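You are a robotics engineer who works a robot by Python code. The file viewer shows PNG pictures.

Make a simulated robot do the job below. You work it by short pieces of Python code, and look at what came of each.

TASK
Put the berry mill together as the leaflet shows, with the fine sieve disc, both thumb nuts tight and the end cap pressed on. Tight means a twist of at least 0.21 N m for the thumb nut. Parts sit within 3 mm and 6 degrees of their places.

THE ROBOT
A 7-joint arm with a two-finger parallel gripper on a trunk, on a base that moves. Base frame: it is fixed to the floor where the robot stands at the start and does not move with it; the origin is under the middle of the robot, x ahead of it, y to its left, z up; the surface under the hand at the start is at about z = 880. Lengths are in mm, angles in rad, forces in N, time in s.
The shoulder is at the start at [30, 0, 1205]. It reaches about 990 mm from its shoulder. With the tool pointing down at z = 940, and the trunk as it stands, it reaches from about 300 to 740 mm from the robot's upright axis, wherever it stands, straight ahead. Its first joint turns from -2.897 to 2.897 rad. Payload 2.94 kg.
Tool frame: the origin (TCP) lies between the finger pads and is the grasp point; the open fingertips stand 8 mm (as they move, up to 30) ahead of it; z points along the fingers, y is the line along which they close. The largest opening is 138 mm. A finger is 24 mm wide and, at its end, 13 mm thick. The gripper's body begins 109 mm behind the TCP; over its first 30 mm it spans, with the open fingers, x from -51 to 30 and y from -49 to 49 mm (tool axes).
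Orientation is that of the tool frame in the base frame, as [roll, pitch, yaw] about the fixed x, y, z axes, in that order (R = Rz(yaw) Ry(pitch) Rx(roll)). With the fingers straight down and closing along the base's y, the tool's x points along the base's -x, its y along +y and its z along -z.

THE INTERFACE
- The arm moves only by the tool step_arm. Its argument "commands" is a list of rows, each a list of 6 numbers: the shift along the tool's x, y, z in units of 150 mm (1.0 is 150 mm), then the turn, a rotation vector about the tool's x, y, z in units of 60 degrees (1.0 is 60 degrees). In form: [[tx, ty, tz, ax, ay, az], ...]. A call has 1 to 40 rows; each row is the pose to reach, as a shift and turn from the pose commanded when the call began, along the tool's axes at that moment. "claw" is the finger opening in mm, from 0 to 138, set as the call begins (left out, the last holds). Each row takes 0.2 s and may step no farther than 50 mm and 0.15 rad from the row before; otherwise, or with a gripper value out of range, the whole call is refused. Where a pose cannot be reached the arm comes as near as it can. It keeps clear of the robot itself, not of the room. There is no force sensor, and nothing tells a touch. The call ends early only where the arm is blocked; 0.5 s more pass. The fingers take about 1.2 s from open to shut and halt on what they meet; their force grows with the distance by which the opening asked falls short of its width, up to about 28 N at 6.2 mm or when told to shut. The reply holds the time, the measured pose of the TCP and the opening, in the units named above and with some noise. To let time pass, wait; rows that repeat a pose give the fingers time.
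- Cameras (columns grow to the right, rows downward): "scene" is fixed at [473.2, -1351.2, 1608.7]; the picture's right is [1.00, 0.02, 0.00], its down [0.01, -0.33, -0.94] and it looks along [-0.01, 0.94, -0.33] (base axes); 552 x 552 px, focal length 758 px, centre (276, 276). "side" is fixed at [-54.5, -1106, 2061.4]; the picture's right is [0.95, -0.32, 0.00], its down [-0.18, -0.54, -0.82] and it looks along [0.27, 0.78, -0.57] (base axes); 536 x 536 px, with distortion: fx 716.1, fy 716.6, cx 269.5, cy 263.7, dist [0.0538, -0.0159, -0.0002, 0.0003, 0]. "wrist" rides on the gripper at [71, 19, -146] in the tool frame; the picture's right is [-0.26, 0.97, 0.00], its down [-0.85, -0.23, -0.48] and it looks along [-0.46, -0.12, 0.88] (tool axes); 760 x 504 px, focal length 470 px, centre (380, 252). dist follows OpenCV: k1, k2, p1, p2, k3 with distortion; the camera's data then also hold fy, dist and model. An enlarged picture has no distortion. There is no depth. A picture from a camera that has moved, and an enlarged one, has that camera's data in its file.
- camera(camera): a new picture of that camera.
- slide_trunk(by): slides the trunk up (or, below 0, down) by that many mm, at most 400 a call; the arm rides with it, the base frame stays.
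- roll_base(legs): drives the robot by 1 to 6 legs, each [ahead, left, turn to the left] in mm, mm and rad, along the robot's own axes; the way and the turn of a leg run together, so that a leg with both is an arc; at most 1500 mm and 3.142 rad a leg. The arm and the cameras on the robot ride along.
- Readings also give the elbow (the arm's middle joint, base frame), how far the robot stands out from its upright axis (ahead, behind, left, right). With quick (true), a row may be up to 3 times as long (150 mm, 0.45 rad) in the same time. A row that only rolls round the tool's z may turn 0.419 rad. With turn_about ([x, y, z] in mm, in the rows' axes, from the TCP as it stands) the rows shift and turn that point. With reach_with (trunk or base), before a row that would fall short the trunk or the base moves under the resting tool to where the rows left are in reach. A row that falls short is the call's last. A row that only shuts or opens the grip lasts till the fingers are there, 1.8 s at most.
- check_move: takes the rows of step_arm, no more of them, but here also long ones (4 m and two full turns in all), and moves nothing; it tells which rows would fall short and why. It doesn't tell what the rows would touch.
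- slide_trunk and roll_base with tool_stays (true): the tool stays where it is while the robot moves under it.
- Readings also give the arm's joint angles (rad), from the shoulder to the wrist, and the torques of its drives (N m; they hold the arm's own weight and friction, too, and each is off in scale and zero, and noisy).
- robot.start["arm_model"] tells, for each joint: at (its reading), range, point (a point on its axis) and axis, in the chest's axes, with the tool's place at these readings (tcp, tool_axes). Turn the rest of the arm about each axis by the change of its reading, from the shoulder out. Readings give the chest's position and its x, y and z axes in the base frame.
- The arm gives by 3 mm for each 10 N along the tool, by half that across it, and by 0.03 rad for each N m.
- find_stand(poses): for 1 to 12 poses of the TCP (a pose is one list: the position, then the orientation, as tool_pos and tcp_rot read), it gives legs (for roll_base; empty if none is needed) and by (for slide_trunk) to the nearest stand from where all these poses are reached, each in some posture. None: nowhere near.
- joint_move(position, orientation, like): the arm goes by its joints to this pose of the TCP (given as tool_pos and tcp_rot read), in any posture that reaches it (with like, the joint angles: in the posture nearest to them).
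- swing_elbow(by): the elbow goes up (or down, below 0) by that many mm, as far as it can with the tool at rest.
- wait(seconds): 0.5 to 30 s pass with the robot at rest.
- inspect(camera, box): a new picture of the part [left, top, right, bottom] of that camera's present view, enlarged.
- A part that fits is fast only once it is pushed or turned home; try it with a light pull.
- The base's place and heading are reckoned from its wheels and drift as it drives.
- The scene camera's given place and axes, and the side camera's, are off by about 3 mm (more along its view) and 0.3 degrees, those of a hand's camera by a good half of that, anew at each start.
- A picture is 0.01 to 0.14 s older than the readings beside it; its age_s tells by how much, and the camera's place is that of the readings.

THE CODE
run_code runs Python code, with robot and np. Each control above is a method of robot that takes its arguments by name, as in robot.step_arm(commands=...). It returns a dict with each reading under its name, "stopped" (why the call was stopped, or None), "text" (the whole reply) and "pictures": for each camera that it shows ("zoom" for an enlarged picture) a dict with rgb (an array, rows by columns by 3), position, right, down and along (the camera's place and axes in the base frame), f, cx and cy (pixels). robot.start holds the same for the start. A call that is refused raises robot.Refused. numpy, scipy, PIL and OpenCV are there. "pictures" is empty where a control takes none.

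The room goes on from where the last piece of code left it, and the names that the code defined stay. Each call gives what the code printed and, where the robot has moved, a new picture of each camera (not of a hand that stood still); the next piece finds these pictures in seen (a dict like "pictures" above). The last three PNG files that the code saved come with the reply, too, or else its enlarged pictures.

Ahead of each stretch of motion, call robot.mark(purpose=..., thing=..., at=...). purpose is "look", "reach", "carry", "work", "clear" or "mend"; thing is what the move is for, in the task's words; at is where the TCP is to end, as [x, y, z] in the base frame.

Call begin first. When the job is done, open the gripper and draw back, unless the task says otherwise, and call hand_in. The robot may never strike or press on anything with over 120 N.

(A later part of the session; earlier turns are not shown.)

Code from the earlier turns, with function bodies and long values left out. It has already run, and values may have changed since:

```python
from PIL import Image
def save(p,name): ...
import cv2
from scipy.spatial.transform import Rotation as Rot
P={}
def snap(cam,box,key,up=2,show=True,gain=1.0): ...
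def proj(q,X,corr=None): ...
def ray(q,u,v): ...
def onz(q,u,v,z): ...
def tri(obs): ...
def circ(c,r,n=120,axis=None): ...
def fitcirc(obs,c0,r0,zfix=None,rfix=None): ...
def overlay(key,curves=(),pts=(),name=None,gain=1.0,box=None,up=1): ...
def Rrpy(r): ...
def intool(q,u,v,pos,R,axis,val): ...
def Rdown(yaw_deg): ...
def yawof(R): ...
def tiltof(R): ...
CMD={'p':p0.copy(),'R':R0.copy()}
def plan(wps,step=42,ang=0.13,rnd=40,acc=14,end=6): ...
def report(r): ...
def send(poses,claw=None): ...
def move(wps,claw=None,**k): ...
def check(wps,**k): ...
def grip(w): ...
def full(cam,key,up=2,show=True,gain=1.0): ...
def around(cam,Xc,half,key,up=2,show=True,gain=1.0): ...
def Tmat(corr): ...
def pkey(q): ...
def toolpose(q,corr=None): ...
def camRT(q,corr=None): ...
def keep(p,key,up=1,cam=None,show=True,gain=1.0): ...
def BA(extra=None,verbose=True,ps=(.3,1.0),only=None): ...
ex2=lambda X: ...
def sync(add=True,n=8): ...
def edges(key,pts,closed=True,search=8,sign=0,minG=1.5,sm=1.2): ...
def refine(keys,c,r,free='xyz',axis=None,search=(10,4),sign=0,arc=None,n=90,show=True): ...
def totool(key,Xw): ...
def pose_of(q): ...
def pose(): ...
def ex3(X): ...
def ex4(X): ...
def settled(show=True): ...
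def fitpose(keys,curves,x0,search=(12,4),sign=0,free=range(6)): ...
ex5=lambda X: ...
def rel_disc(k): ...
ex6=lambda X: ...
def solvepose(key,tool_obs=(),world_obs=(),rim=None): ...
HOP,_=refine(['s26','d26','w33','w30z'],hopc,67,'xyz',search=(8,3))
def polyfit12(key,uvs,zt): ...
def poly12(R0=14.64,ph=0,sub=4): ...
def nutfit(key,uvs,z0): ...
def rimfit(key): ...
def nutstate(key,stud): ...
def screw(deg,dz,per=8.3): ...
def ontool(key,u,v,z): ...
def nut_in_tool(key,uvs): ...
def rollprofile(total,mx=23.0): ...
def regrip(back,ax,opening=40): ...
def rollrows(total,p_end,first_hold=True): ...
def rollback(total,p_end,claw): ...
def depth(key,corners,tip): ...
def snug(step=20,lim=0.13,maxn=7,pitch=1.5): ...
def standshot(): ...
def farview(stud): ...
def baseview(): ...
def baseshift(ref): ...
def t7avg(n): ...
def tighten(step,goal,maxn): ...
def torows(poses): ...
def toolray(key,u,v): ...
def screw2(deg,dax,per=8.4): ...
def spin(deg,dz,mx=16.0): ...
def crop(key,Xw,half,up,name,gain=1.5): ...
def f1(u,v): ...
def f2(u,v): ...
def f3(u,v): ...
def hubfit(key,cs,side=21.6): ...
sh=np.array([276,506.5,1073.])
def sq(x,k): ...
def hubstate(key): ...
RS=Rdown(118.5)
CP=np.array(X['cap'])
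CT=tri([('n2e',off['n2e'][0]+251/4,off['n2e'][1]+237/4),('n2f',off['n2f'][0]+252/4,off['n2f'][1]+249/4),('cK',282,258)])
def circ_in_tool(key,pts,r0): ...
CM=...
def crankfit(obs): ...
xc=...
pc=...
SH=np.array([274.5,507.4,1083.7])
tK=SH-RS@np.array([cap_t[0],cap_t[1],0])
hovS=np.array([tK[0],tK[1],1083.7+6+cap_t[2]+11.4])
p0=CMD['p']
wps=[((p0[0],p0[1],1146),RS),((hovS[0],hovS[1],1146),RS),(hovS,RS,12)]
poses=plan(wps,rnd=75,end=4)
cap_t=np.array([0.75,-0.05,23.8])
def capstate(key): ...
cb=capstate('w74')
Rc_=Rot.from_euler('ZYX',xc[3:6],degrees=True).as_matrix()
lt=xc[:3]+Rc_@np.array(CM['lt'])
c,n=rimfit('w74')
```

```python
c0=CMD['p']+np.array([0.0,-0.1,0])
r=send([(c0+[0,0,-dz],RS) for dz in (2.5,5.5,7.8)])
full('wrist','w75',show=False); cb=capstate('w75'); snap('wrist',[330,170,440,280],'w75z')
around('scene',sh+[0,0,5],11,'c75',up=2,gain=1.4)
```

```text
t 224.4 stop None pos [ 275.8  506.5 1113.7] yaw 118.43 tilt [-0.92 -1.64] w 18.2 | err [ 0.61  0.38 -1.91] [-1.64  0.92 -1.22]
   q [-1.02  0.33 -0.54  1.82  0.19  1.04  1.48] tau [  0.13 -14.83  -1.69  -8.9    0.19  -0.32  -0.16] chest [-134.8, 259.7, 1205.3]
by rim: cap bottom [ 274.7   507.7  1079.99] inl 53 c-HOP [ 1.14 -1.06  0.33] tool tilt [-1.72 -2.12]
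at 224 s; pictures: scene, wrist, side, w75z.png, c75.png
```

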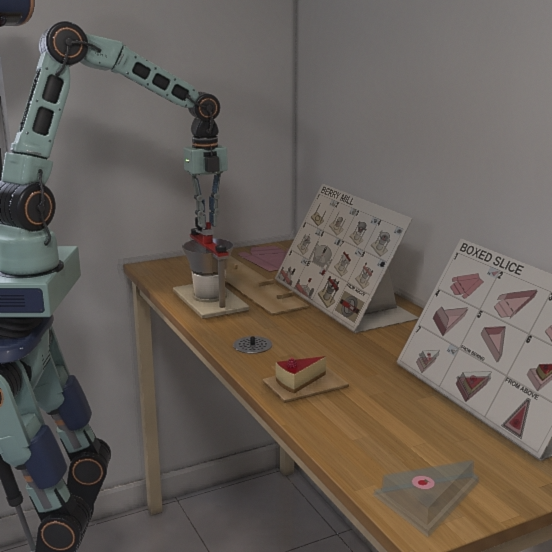

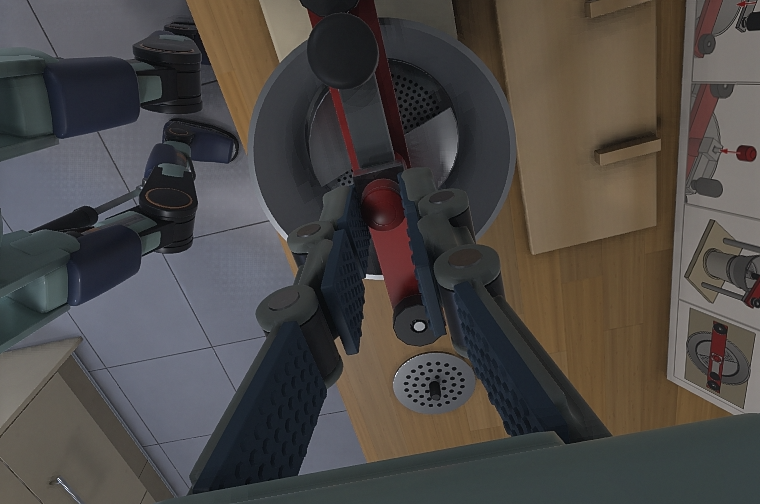

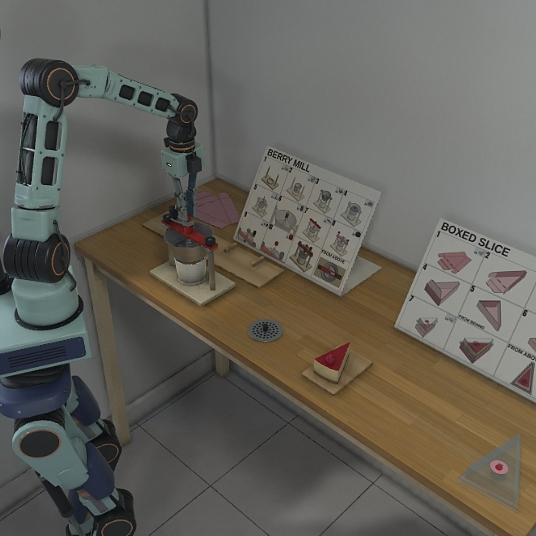

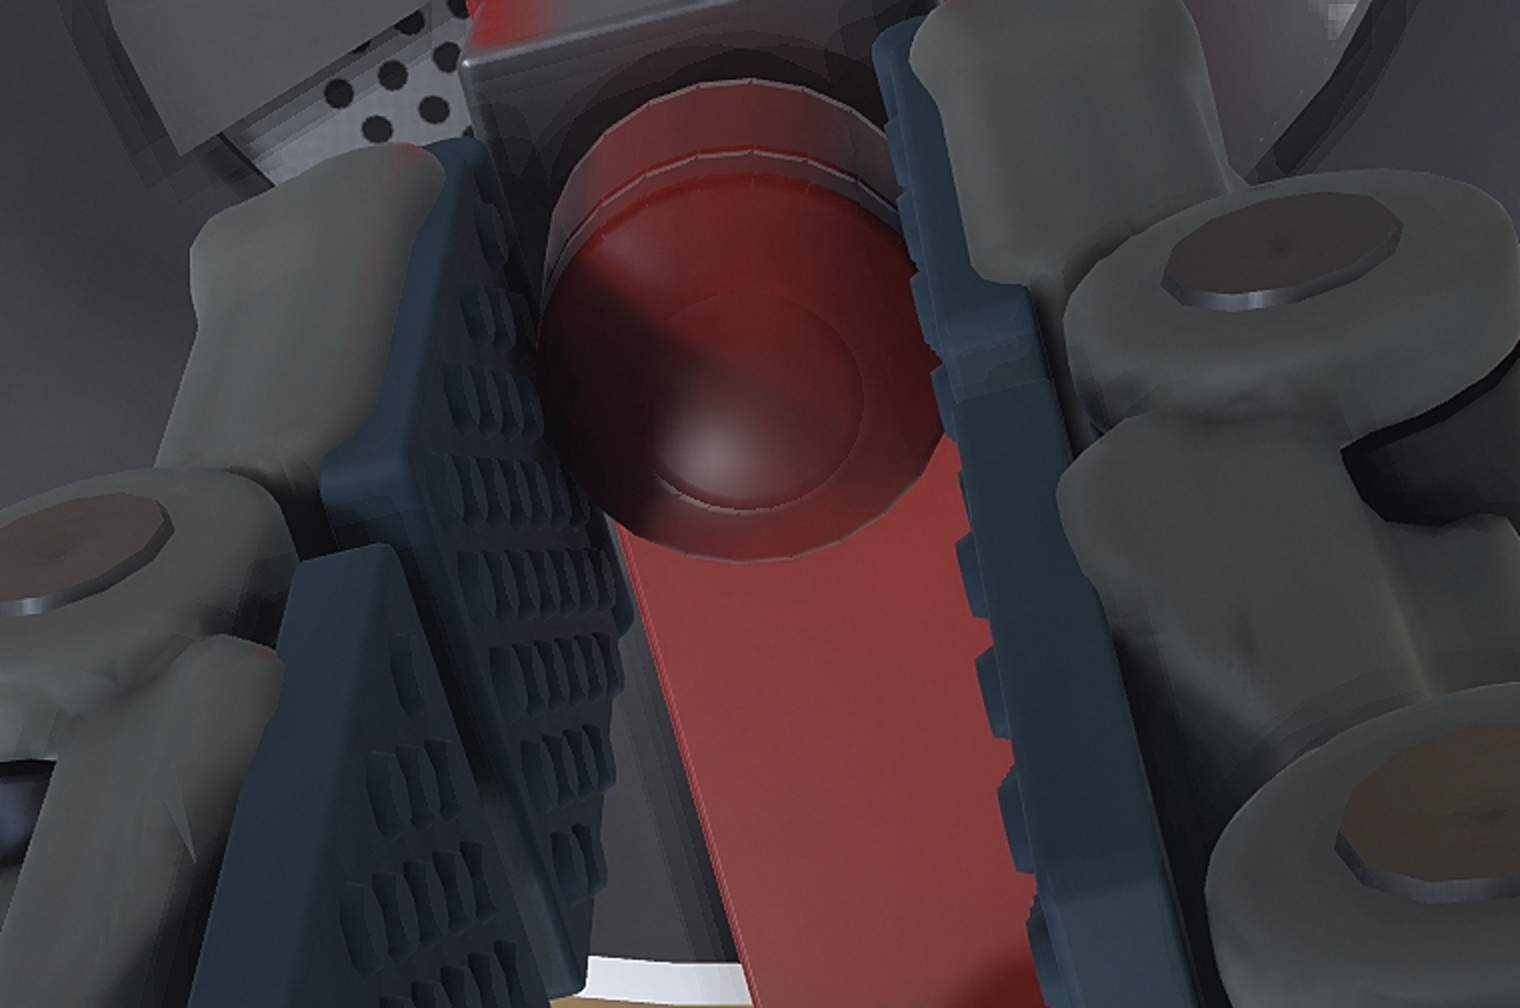

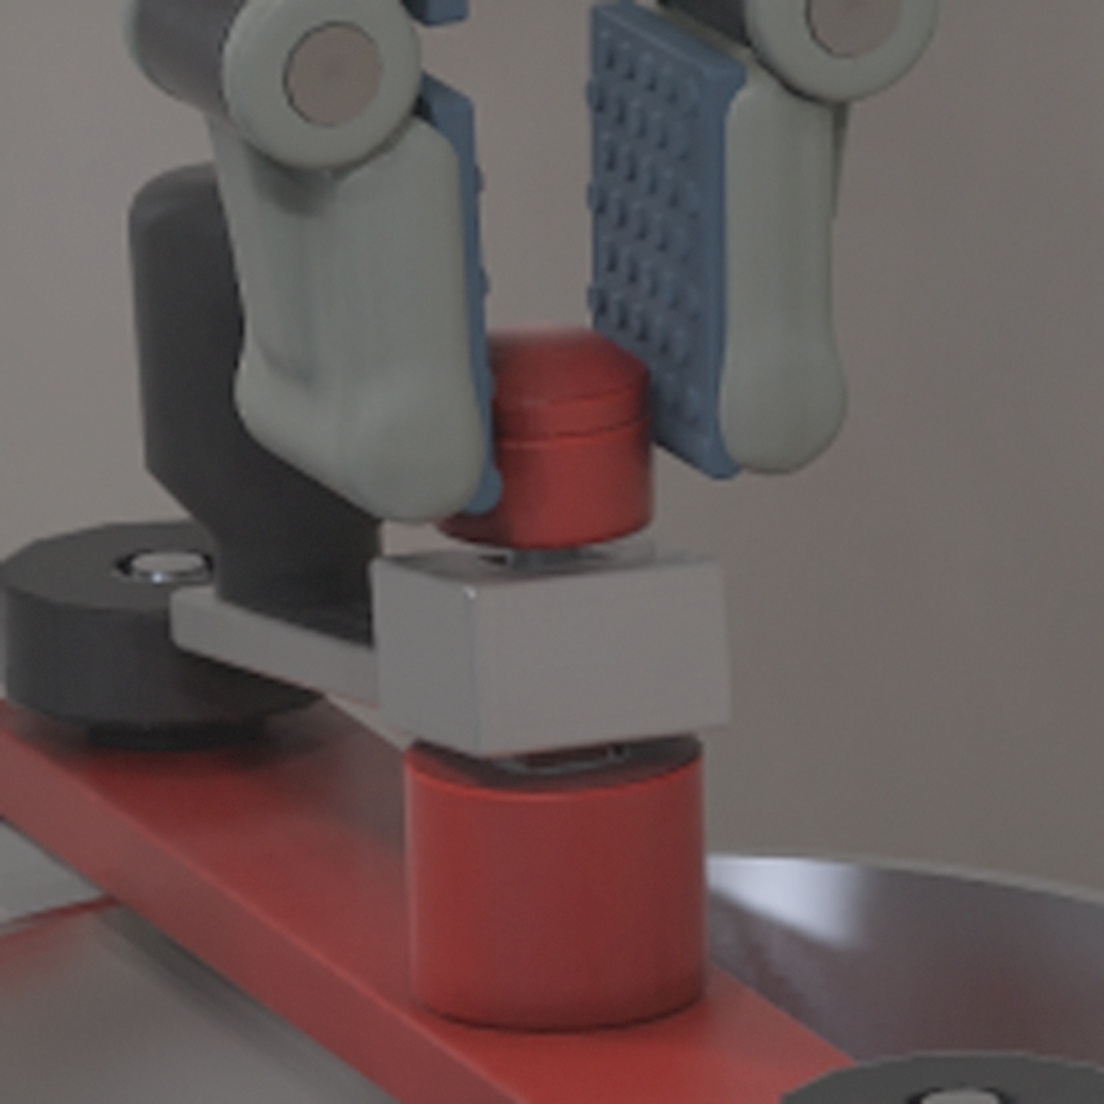

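```python
robot.mark(purpose='work',thing='end cap',at=[float(CMD['p'][0]),float(CMD['p'][1]),1109.5])
c0=CMD['p'].copy(); Zfree=c0[2]
r=send([(c0+[0,0,-dz],RS) for dz in (2,4,6,8,9.3)])
full('wrist','w76',show=False); cb=capstate('w76'); snap('wrist',[330,170,440,280],'w76z')
around('scene',sh+[0,0,5],11,'c76',up=2,gain=1.4); around('side',sh+[0,0,5],11,'s76',up=2,gain=1.4)
```

```text
t 225.5 stop None pos [ 276.6  507.  1110.6] yaw 118.37 tilt [ 3.23 -0.53] w 18.2 | err [1.41 0.88 4.29] [-0.52 -3.23 -2.21]
   q [-1.01  0.34 -0.53  1.83  0.2   1.02  1.48] tau [ -0.33 -10.24  -0.4   -4.28   0.24  -0.06   0.  ] chest [-135.2, 259.3, 1205.5]
by rim: cap bottom [ 274.65  507.62 1075.24] inl 55 c-HOP [ 0.32 -1.57  0.57] tool tilt [ 4.7  -0.43]
at 226 s; pictures: scene, wrist, side, w76z.png, c76.png, s76.png
```

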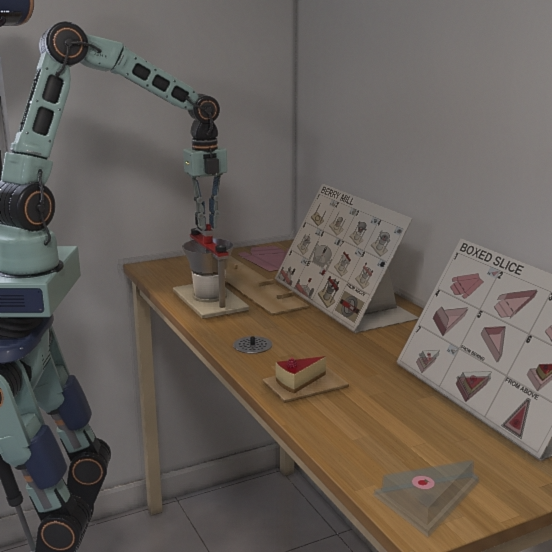

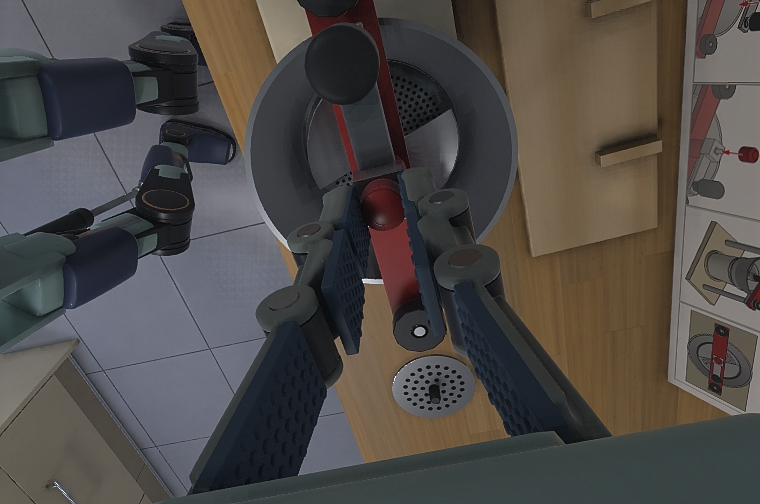

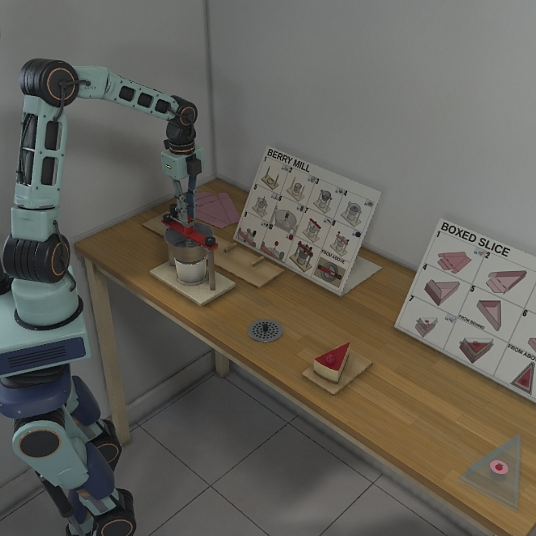

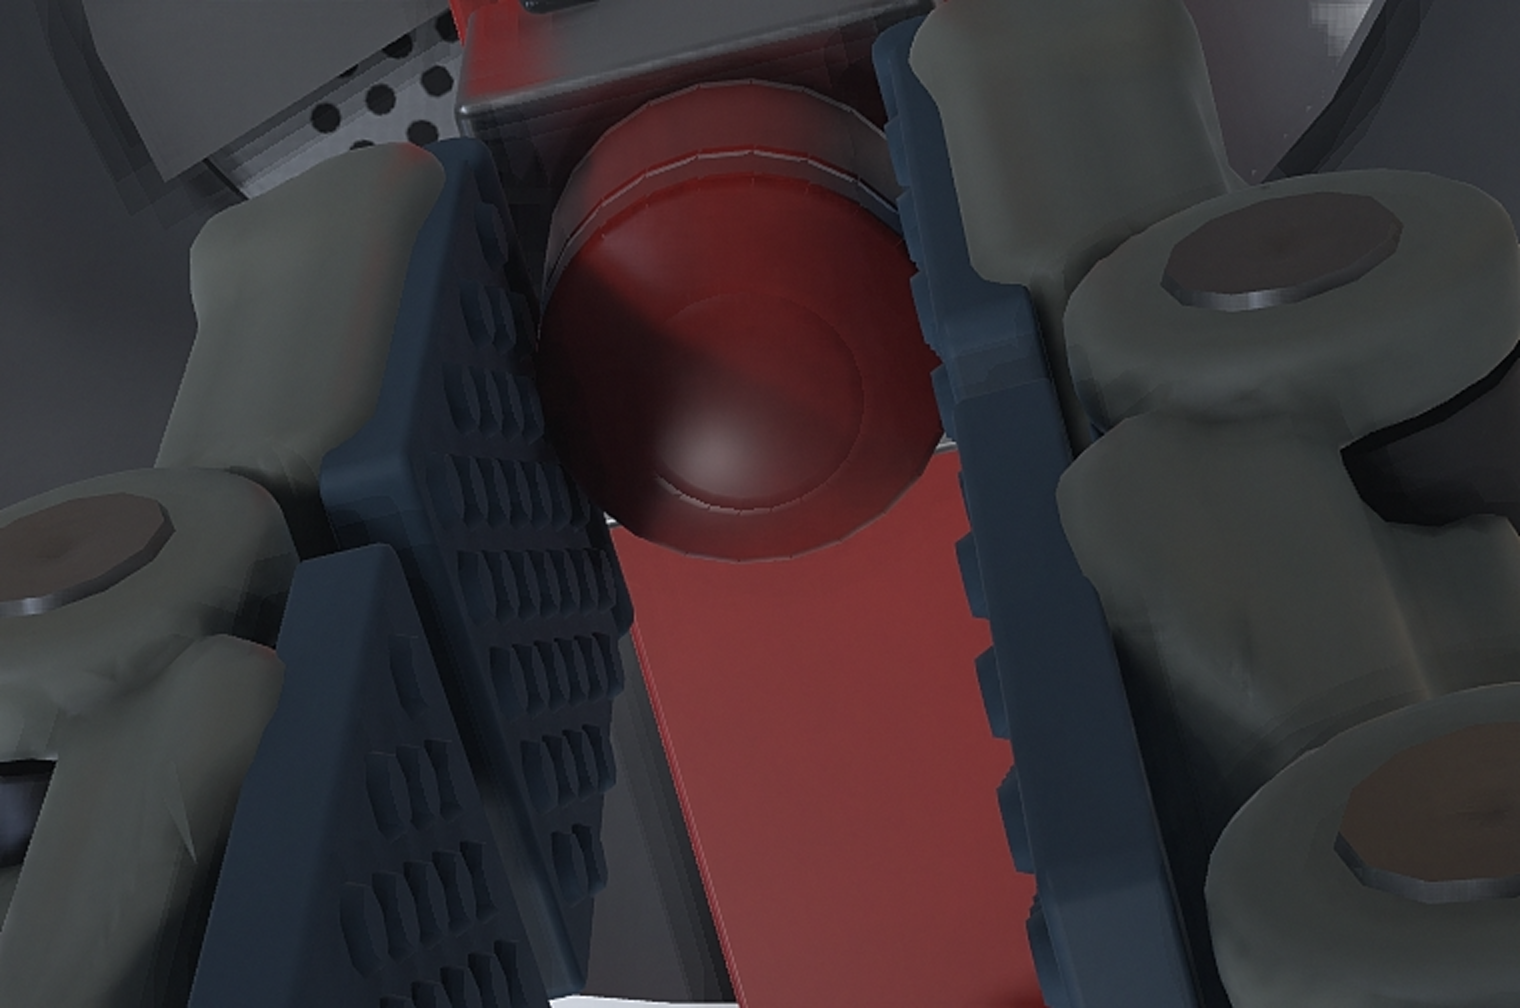

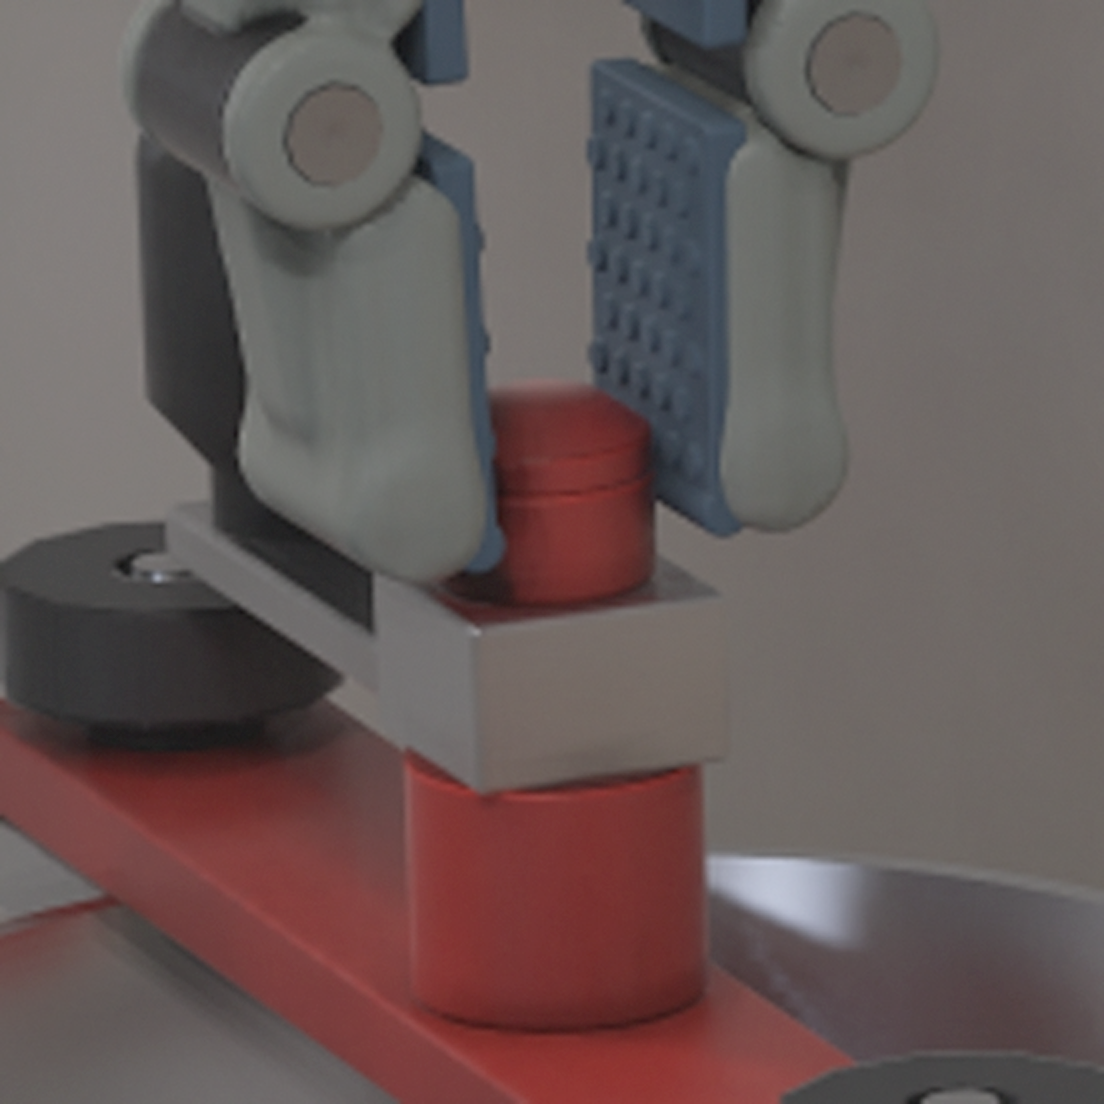

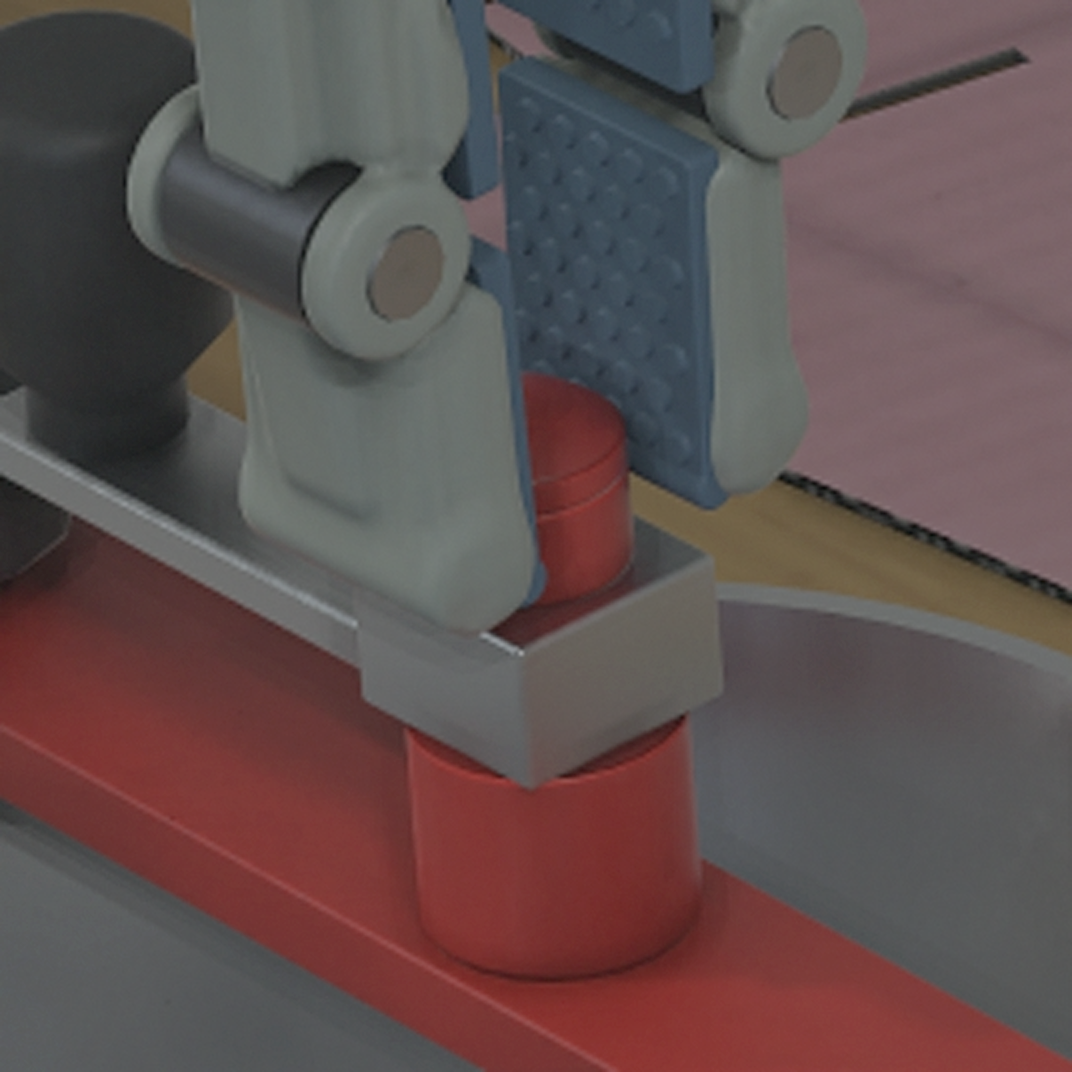

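```python
c1=CMD['p'].copy()
r=send([(c1+[0,0,-dz],RS) for dz in (2,3.8)])
full('wrist','w77',show=False); cb=capstate('w77')
around('scene',sh+[0,0,5],11,'c77',up=2,gain=1.4,show=False)
def shift(k1,k2,box):
    g=[cv2.GaussianBlur(P[k]['rgb'][box[1]:box[3],box[0]:box[2]].astype(np.float32).mean(2),(0,0),1.5) for k in (k1,k2)]
    M=np.eye(2,3,dtype=np.float32); _,M=cv2.findTransformECC(g[0],g[1],M,cv2.MOTION_TRANSLATION); return M[:,2]/12.2
print('cap',shift('c76','c77',[520,420,655,520]),'hub',shift('c76','c77',[440,610,740,760]),'finger',shift('c76','c77',[230,30,430,240]),'boss',shift('c76','c77',[390,900,730,1050]))
Image.fromarray((255*(np.hstack([P[k]['rgb'][300:900,150:880] for k in ('c76','c77')])/255.)**(1/1.4)).astype(np.uint8)).save('cmp.png')
```

```text
t 226.3 stop None pos [ 276.5  507.1 1110.6] yaw 118.37 tilt [4.99 0.42] w 18.2 | err [1.31 0.98 8.09] [ 0.43 -4.99 -2.21]
   q [-1.01  0.34 -0.53  1.83  0.2   1.02  1.48] tau [-1.19 -6.12  1.27 -2.53  0.46 -0.29  0.12] chest [-134.9, 259.2, 1204.9]
by rim: cap bottom [ 274.66  507.65 1075.19] inl 56 c-HOP [ 0.27 -1.51  0.56] tool tilt [5.81 0.63]
cap [-0.06 -0.04] hub [ 0.02 -0.03] finger [-0.11  0.08] boss [0.01 0.  ]
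at 226 s; pictures: scene, wrist, side, cmp.png
```

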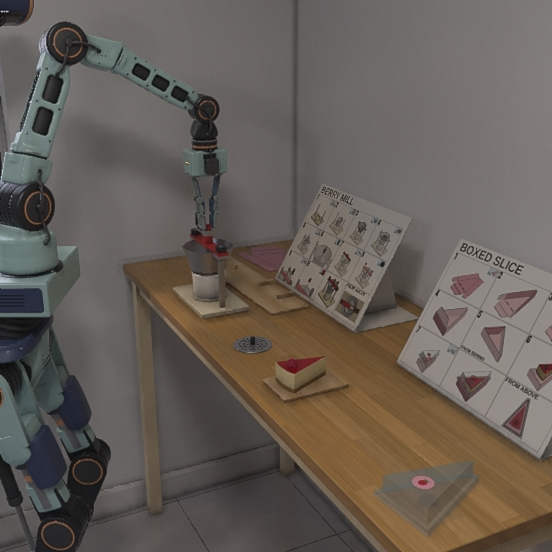

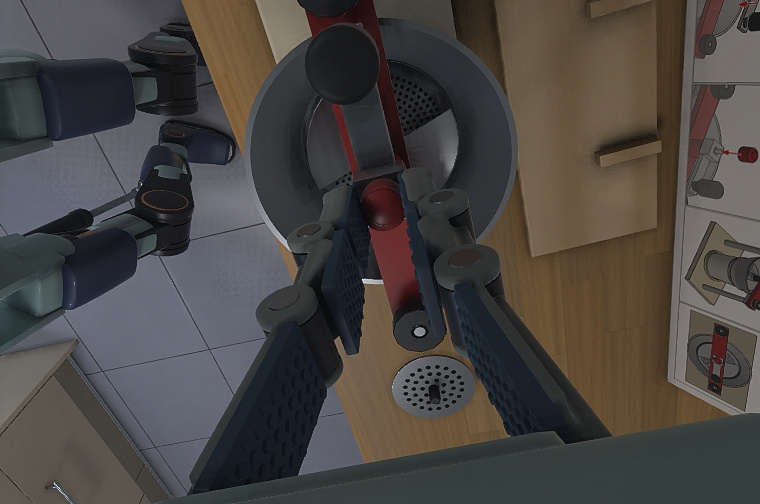

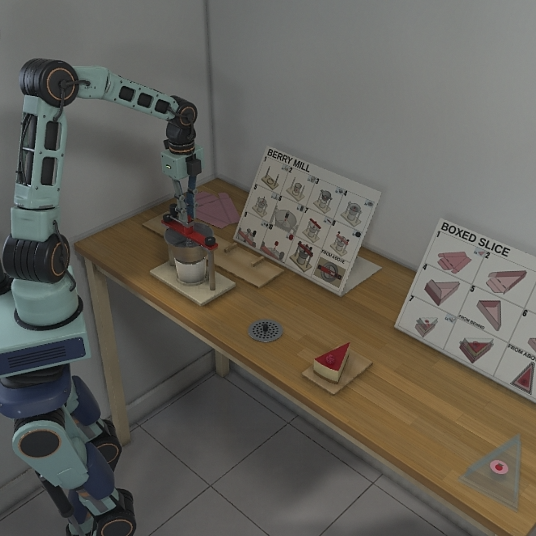

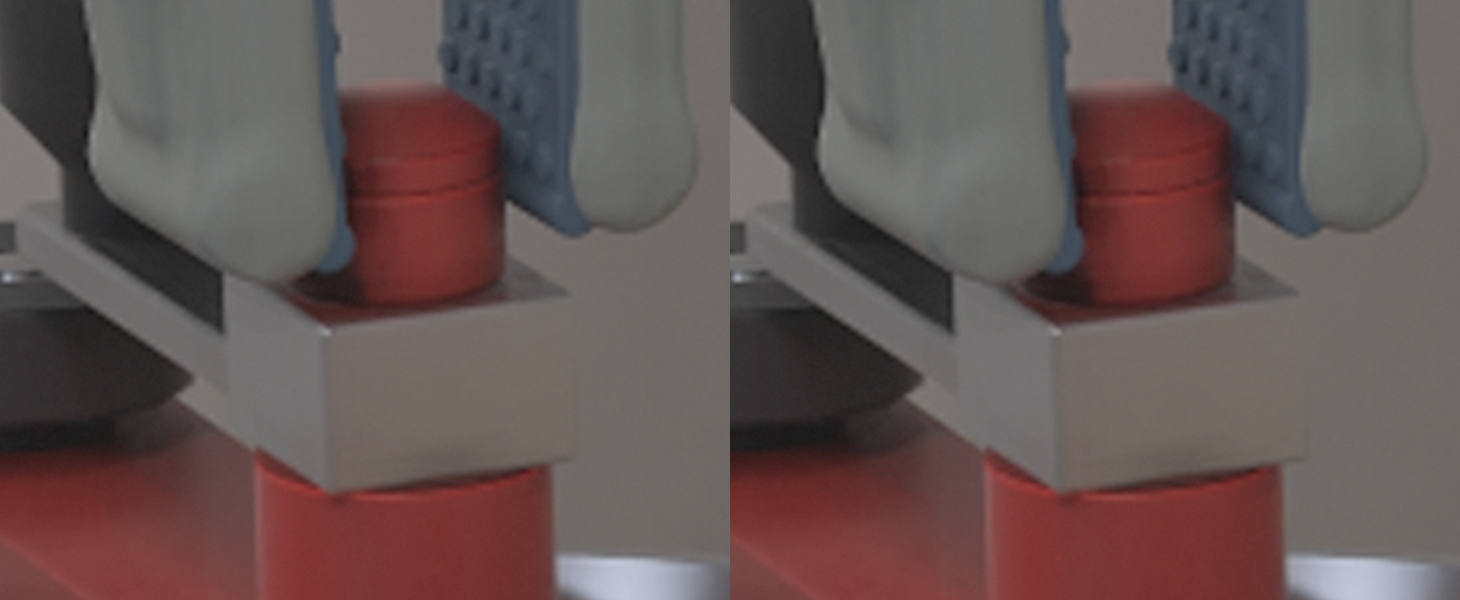

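```python
c1=CMD['p'].copy(); zt=Zfree-4.8+2.0
r=send([(np.r_[c1[:2],c1[2]+(zt-c1[2])*f],RS) for f in (.4,.8,1)])
full('wrist','w78',show=False); cb=capstate('w78')
around('scene',sh+[0,0,5],11,'c78',up=2,gain=1.4,show=False)
print('cap',shift('c76','c78',[520,420,655,520]),'hub',shift('c76','c78',[440,610,740,760]),'finger',shift('c76','c78',[230,30,430,240]),'boss',shift('c76','c78',[390,900,730,1050]))
Image.fromarray((255*(np.hstack([P[k]['rgb'][300:900,150:880] for k in ('c76','c78')])/255.)**(1/1.4)).astype(np.uint8)).save('cmp.png')
```

```text
t 227.1 stop None pos [ 275.6  506.2 1112.6] yaw 118.43 tilt [-0.45 -2.52] w 18.2 | err [ 0.41  0.08 -0.21] [-2.52  0.45 -1.22]
   q [-1.01  0.34 -0.53  1.83  0.19  1.03  1.48] tau [  0.06 -15.9   -1.74 -11.28   0.25  -0.11  -0.03] chest [-135.1, 260.0, 1203.7]
by rim: cap bottom [ 274.72  507.25 1076.15] inl 59 c-HOP [-0.05 -1.15  0.5 ] tool tilt [-3.88 -3.  ]
cap [-0.25  0.  ] hub [-0.45 -1.18] finger [-0.07 -1.03] boss [0.01 0.  ]
at 227 s; pictures: scene, wrist, side, cmp.png
```

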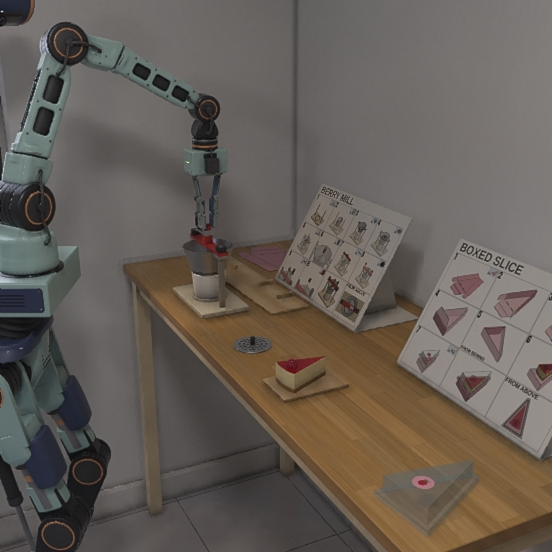

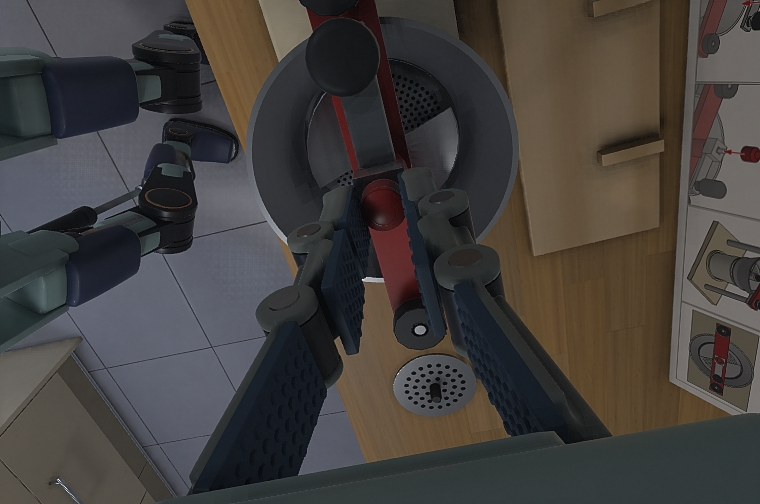

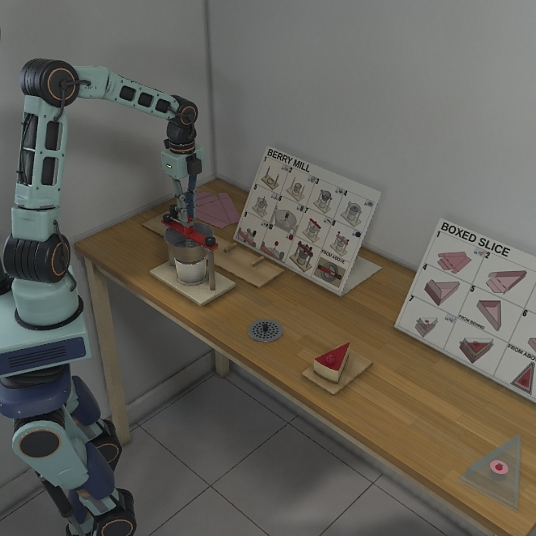

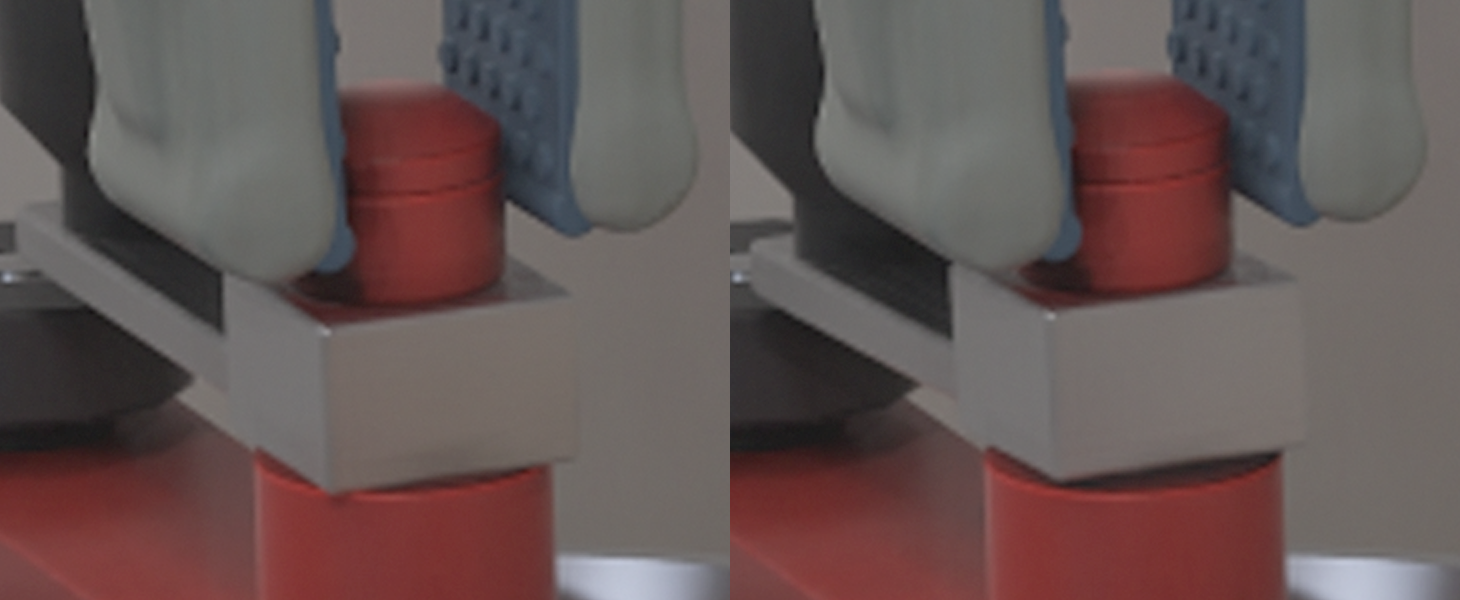

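```python
around('side',CP+[0,0,-6],7,'sK2',up=1,gain=1.4,show=False)
def crop2(k,box,up,g=1.6):
    im=P[k]['rgb'][box[1]:box[3],box[0]:box[2]]; im=(255*(im/255.)**(1/g)).astype(np.uint8); return cv2.resize(im,None,fx=up,fy=up,interpolation=cv2.INTER_CUBIC)
Image.fromarray(np.hstack([crop2(k,[100,160,290,350],4) for k in ('sK','sK2')])).save('cmp.png')
print('paddle hub px',shift('sK','sK2',[135,255,240,325])*12.2,'rim',shift('sK','sK2',[20,325,380,360])*12.2,'px/mm vertical',proj('sK',[275,506,1000])-proj('sK',[275,506,1001]))
```

```text
paddle hub px [-4.5 -0.9] rim [-1.43 -0.  ] px/mm vertical [0.36 4.89]
at 227 s; pictures: cmp.png
```

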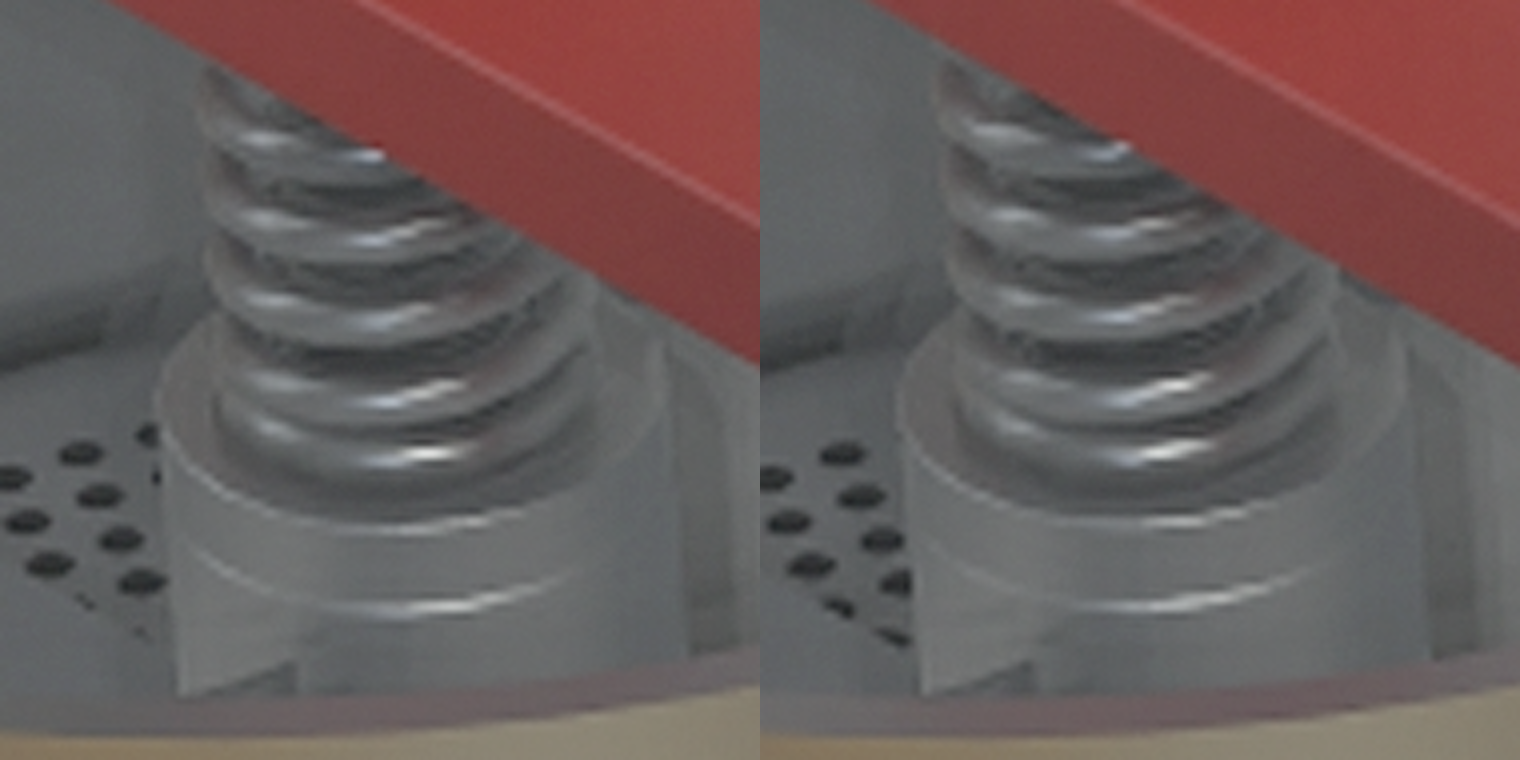

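```python
r=send([(CMD['p']+[0,0,1.5],RS)])
full('wrist','w79',show=False); cb=capstate('w79')
around('scene',sh+[0,0,5],11,'c79',up=2,gain=1.4,show=False); around('side',CP+[0,0,-6],7,'sK3',up=1,gain=1.4,show=False)
print('finger',shift('c78','c79',[230,30,430,240]),'hub',shift('c78','c79',[440,610,740,760]))
print('paddle hub px',shift('sK2','sK3',[135,255,240,325])*12.2)
top=(255*(np.hstack([P[k]['rgb'][300:900,150:910] for k in ('c78','c79')])/255.)**(1/1.4)).astype(np.uint8)
Image.fromarray(np.vstack([top,np.hstack([crop2(k,[100,220,290,350],4) for k in ('sK2','sK3')])])).save('cmp.png')
```

```text
t 228.0 stop None pos [ 275.9  505.6 1114.1] yaw 118.43 tilt [-1.4  -0.76] w 18.2 | err [ 0.71 -0.52 -0.21] [-0.76  1.4  -1.22]
   q [-1.01  0.33 -0.53  1.82  0.19  1.04  1.48] tau [  0.2  -14.47  -2.35  -9.78   0.09   0.    -0.04] chest [-135.2, 260.1, 1204.0]
by rim: cap bottom [ 274.81  507.5  1079.6 ] inl 55 c-HOP [ 0.7  -1.53  0.33] tool tilt [ 0.03 -0.45]
Traceback (most recent call last):
  File "code129", line 4, in <module>
    print('finger',shift('c78','c79',[230,30,430,240]),'hub',shift('c78','c79',[440,610,740,760]))
                   ~~~~~^^^^^^^^^^^^^^^^^^^^^^^^^^^^^^
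  File "code126", line 7, in shift
    M=np.eye(2,3,dtype=np.float32); _,M=cv2.findTransformECC(g[0],g[1],M,cv2.MOTION_TRANSLATION); return M[:,2]/12.2
                                        ~~~~~~~~~~~~~~~~~~~~^^^^^^^^^^^^^^^^^^^^^^^^^^^^^^^^^^^^
cv2.error: OpenCV(4.12.0) /io/opencv/modules/video/src/ecc.cpp:589: error: (-7:Iterations do not converge) The algorithm stopped before its convergence. The correlation is going to be minimized. Images may be uncorrelated or non-overlapped in function 'findTransformECC'
at 228 s; pictures: scene, wrist, side, 957_zoom.png, 960_zoom.png
```

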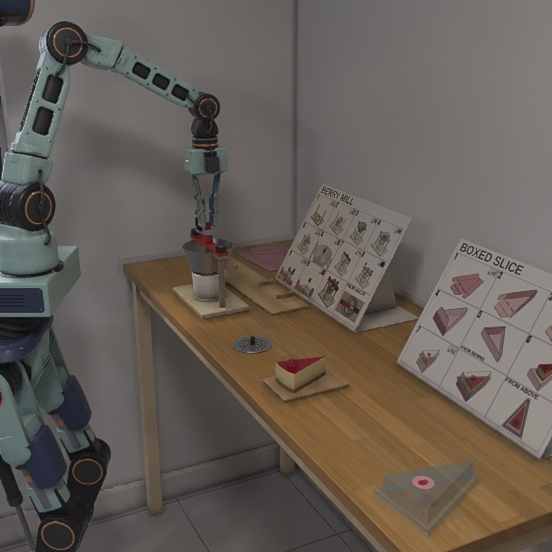

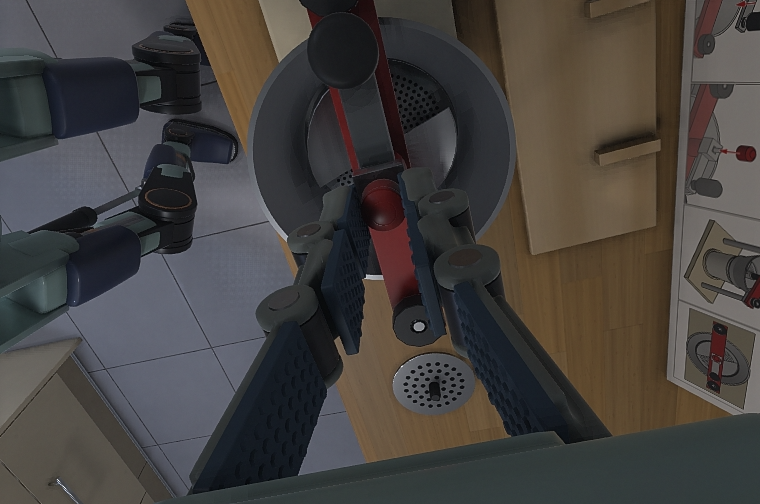

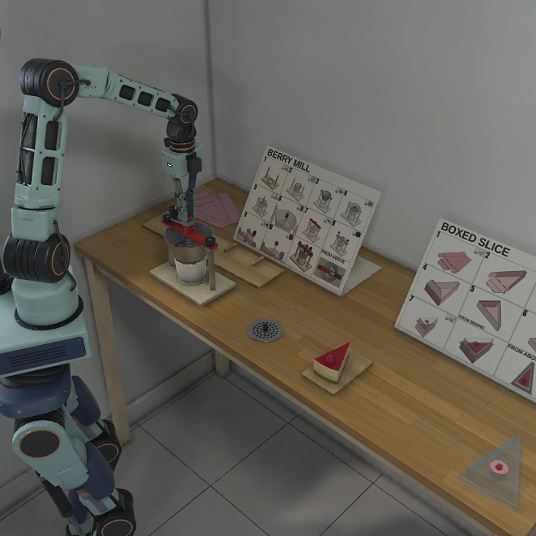

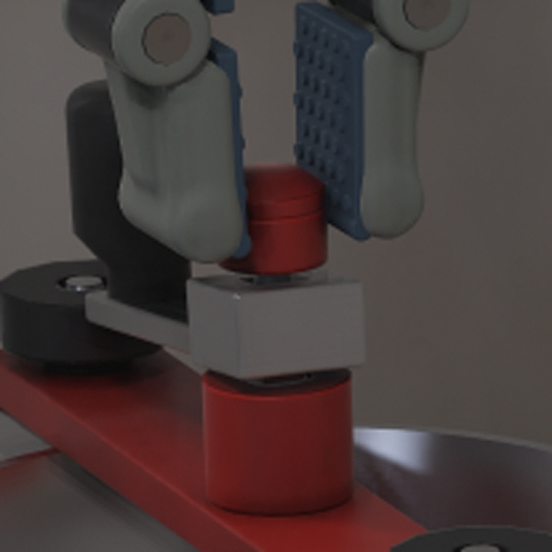

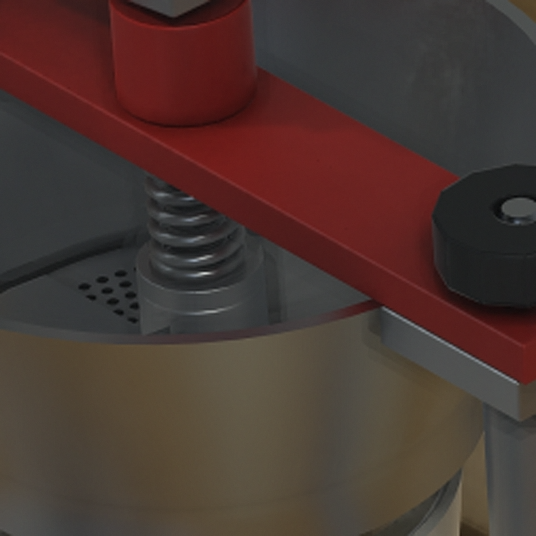

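```python
robot.mark(purpose='mend',thing='end cap',at=[float(CMD['p'][0]),float(CMD['p'][1]),1110.4])
c1=CMD['p'].copy()
r=send([(np.r_[c1[:2],Zfree-dz],RS) for dz in (3.5,6,8.5,11,12.8)])
full('wrist','w80',show=False); cb=capstate('w80')
around('scene',sh+[0,0,5],11,'c80',up=2,gain=1.4,show=False); around('side',CP+[0,0,-6],7,'sK4',up=1,gain=1.4,show=False)
def sshift(*a):
    try: return shift(*a)
    except Exception: return np.array([np.nan,np.nan])
print('cap',sshift('c77','c80',[520,420,655,520]),'hub',sshift('c77','c80',[440,610,740,760]),'finger',sshift('c77','c80',[230,30,430,240]))
print('paddle hub px',sshift('sK3','sK4',[135,255,240,325])*12.2,sshift('sK2','sK3',[135,255,240,325])*12.2)
top=(255*(np.hstack([P[k]['rgb'][300:900,150:910] for k in ('c77','c80')])/255.)**(1/1.4)).astype(np.uint8)
Image.fromarray(np.vstack([top,np.hstack([crop2(k,[100,220,290,350],4) for k in ('sK3','sK4')])])).save('cmp.png')
```

```text
t 229.2 stop None pos [ 276.4  505.7 1110.6] yaw 118.37 tilt [2.62 4.82] w 18.2 | err [ 1.21 -0.42  7.79] [ 4.82 -2.61 -2.22]
   q [-1.    0.34 -0.53  1.83  0.2   1.02  1.48] tau [-0.98 -6.94 -0.15 -1.76  0.27 -0.55  0.04] chest [-134.9, 258.0, 1204.4]
by rim: cap bottom [ 275.16  506.75 1075.1 ] inl 55 c-HOP [ 0.36 -2.49  0.44] tool tilt [0.86 2.44]
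cap [0.37 0.39] hub [0.38 0.17] finger [0.53 0.39]
paddle hub px [0.77 1.66] [1.12 1.38]
at 229 s; pictures: scene, wrist, side, cmp.png
```

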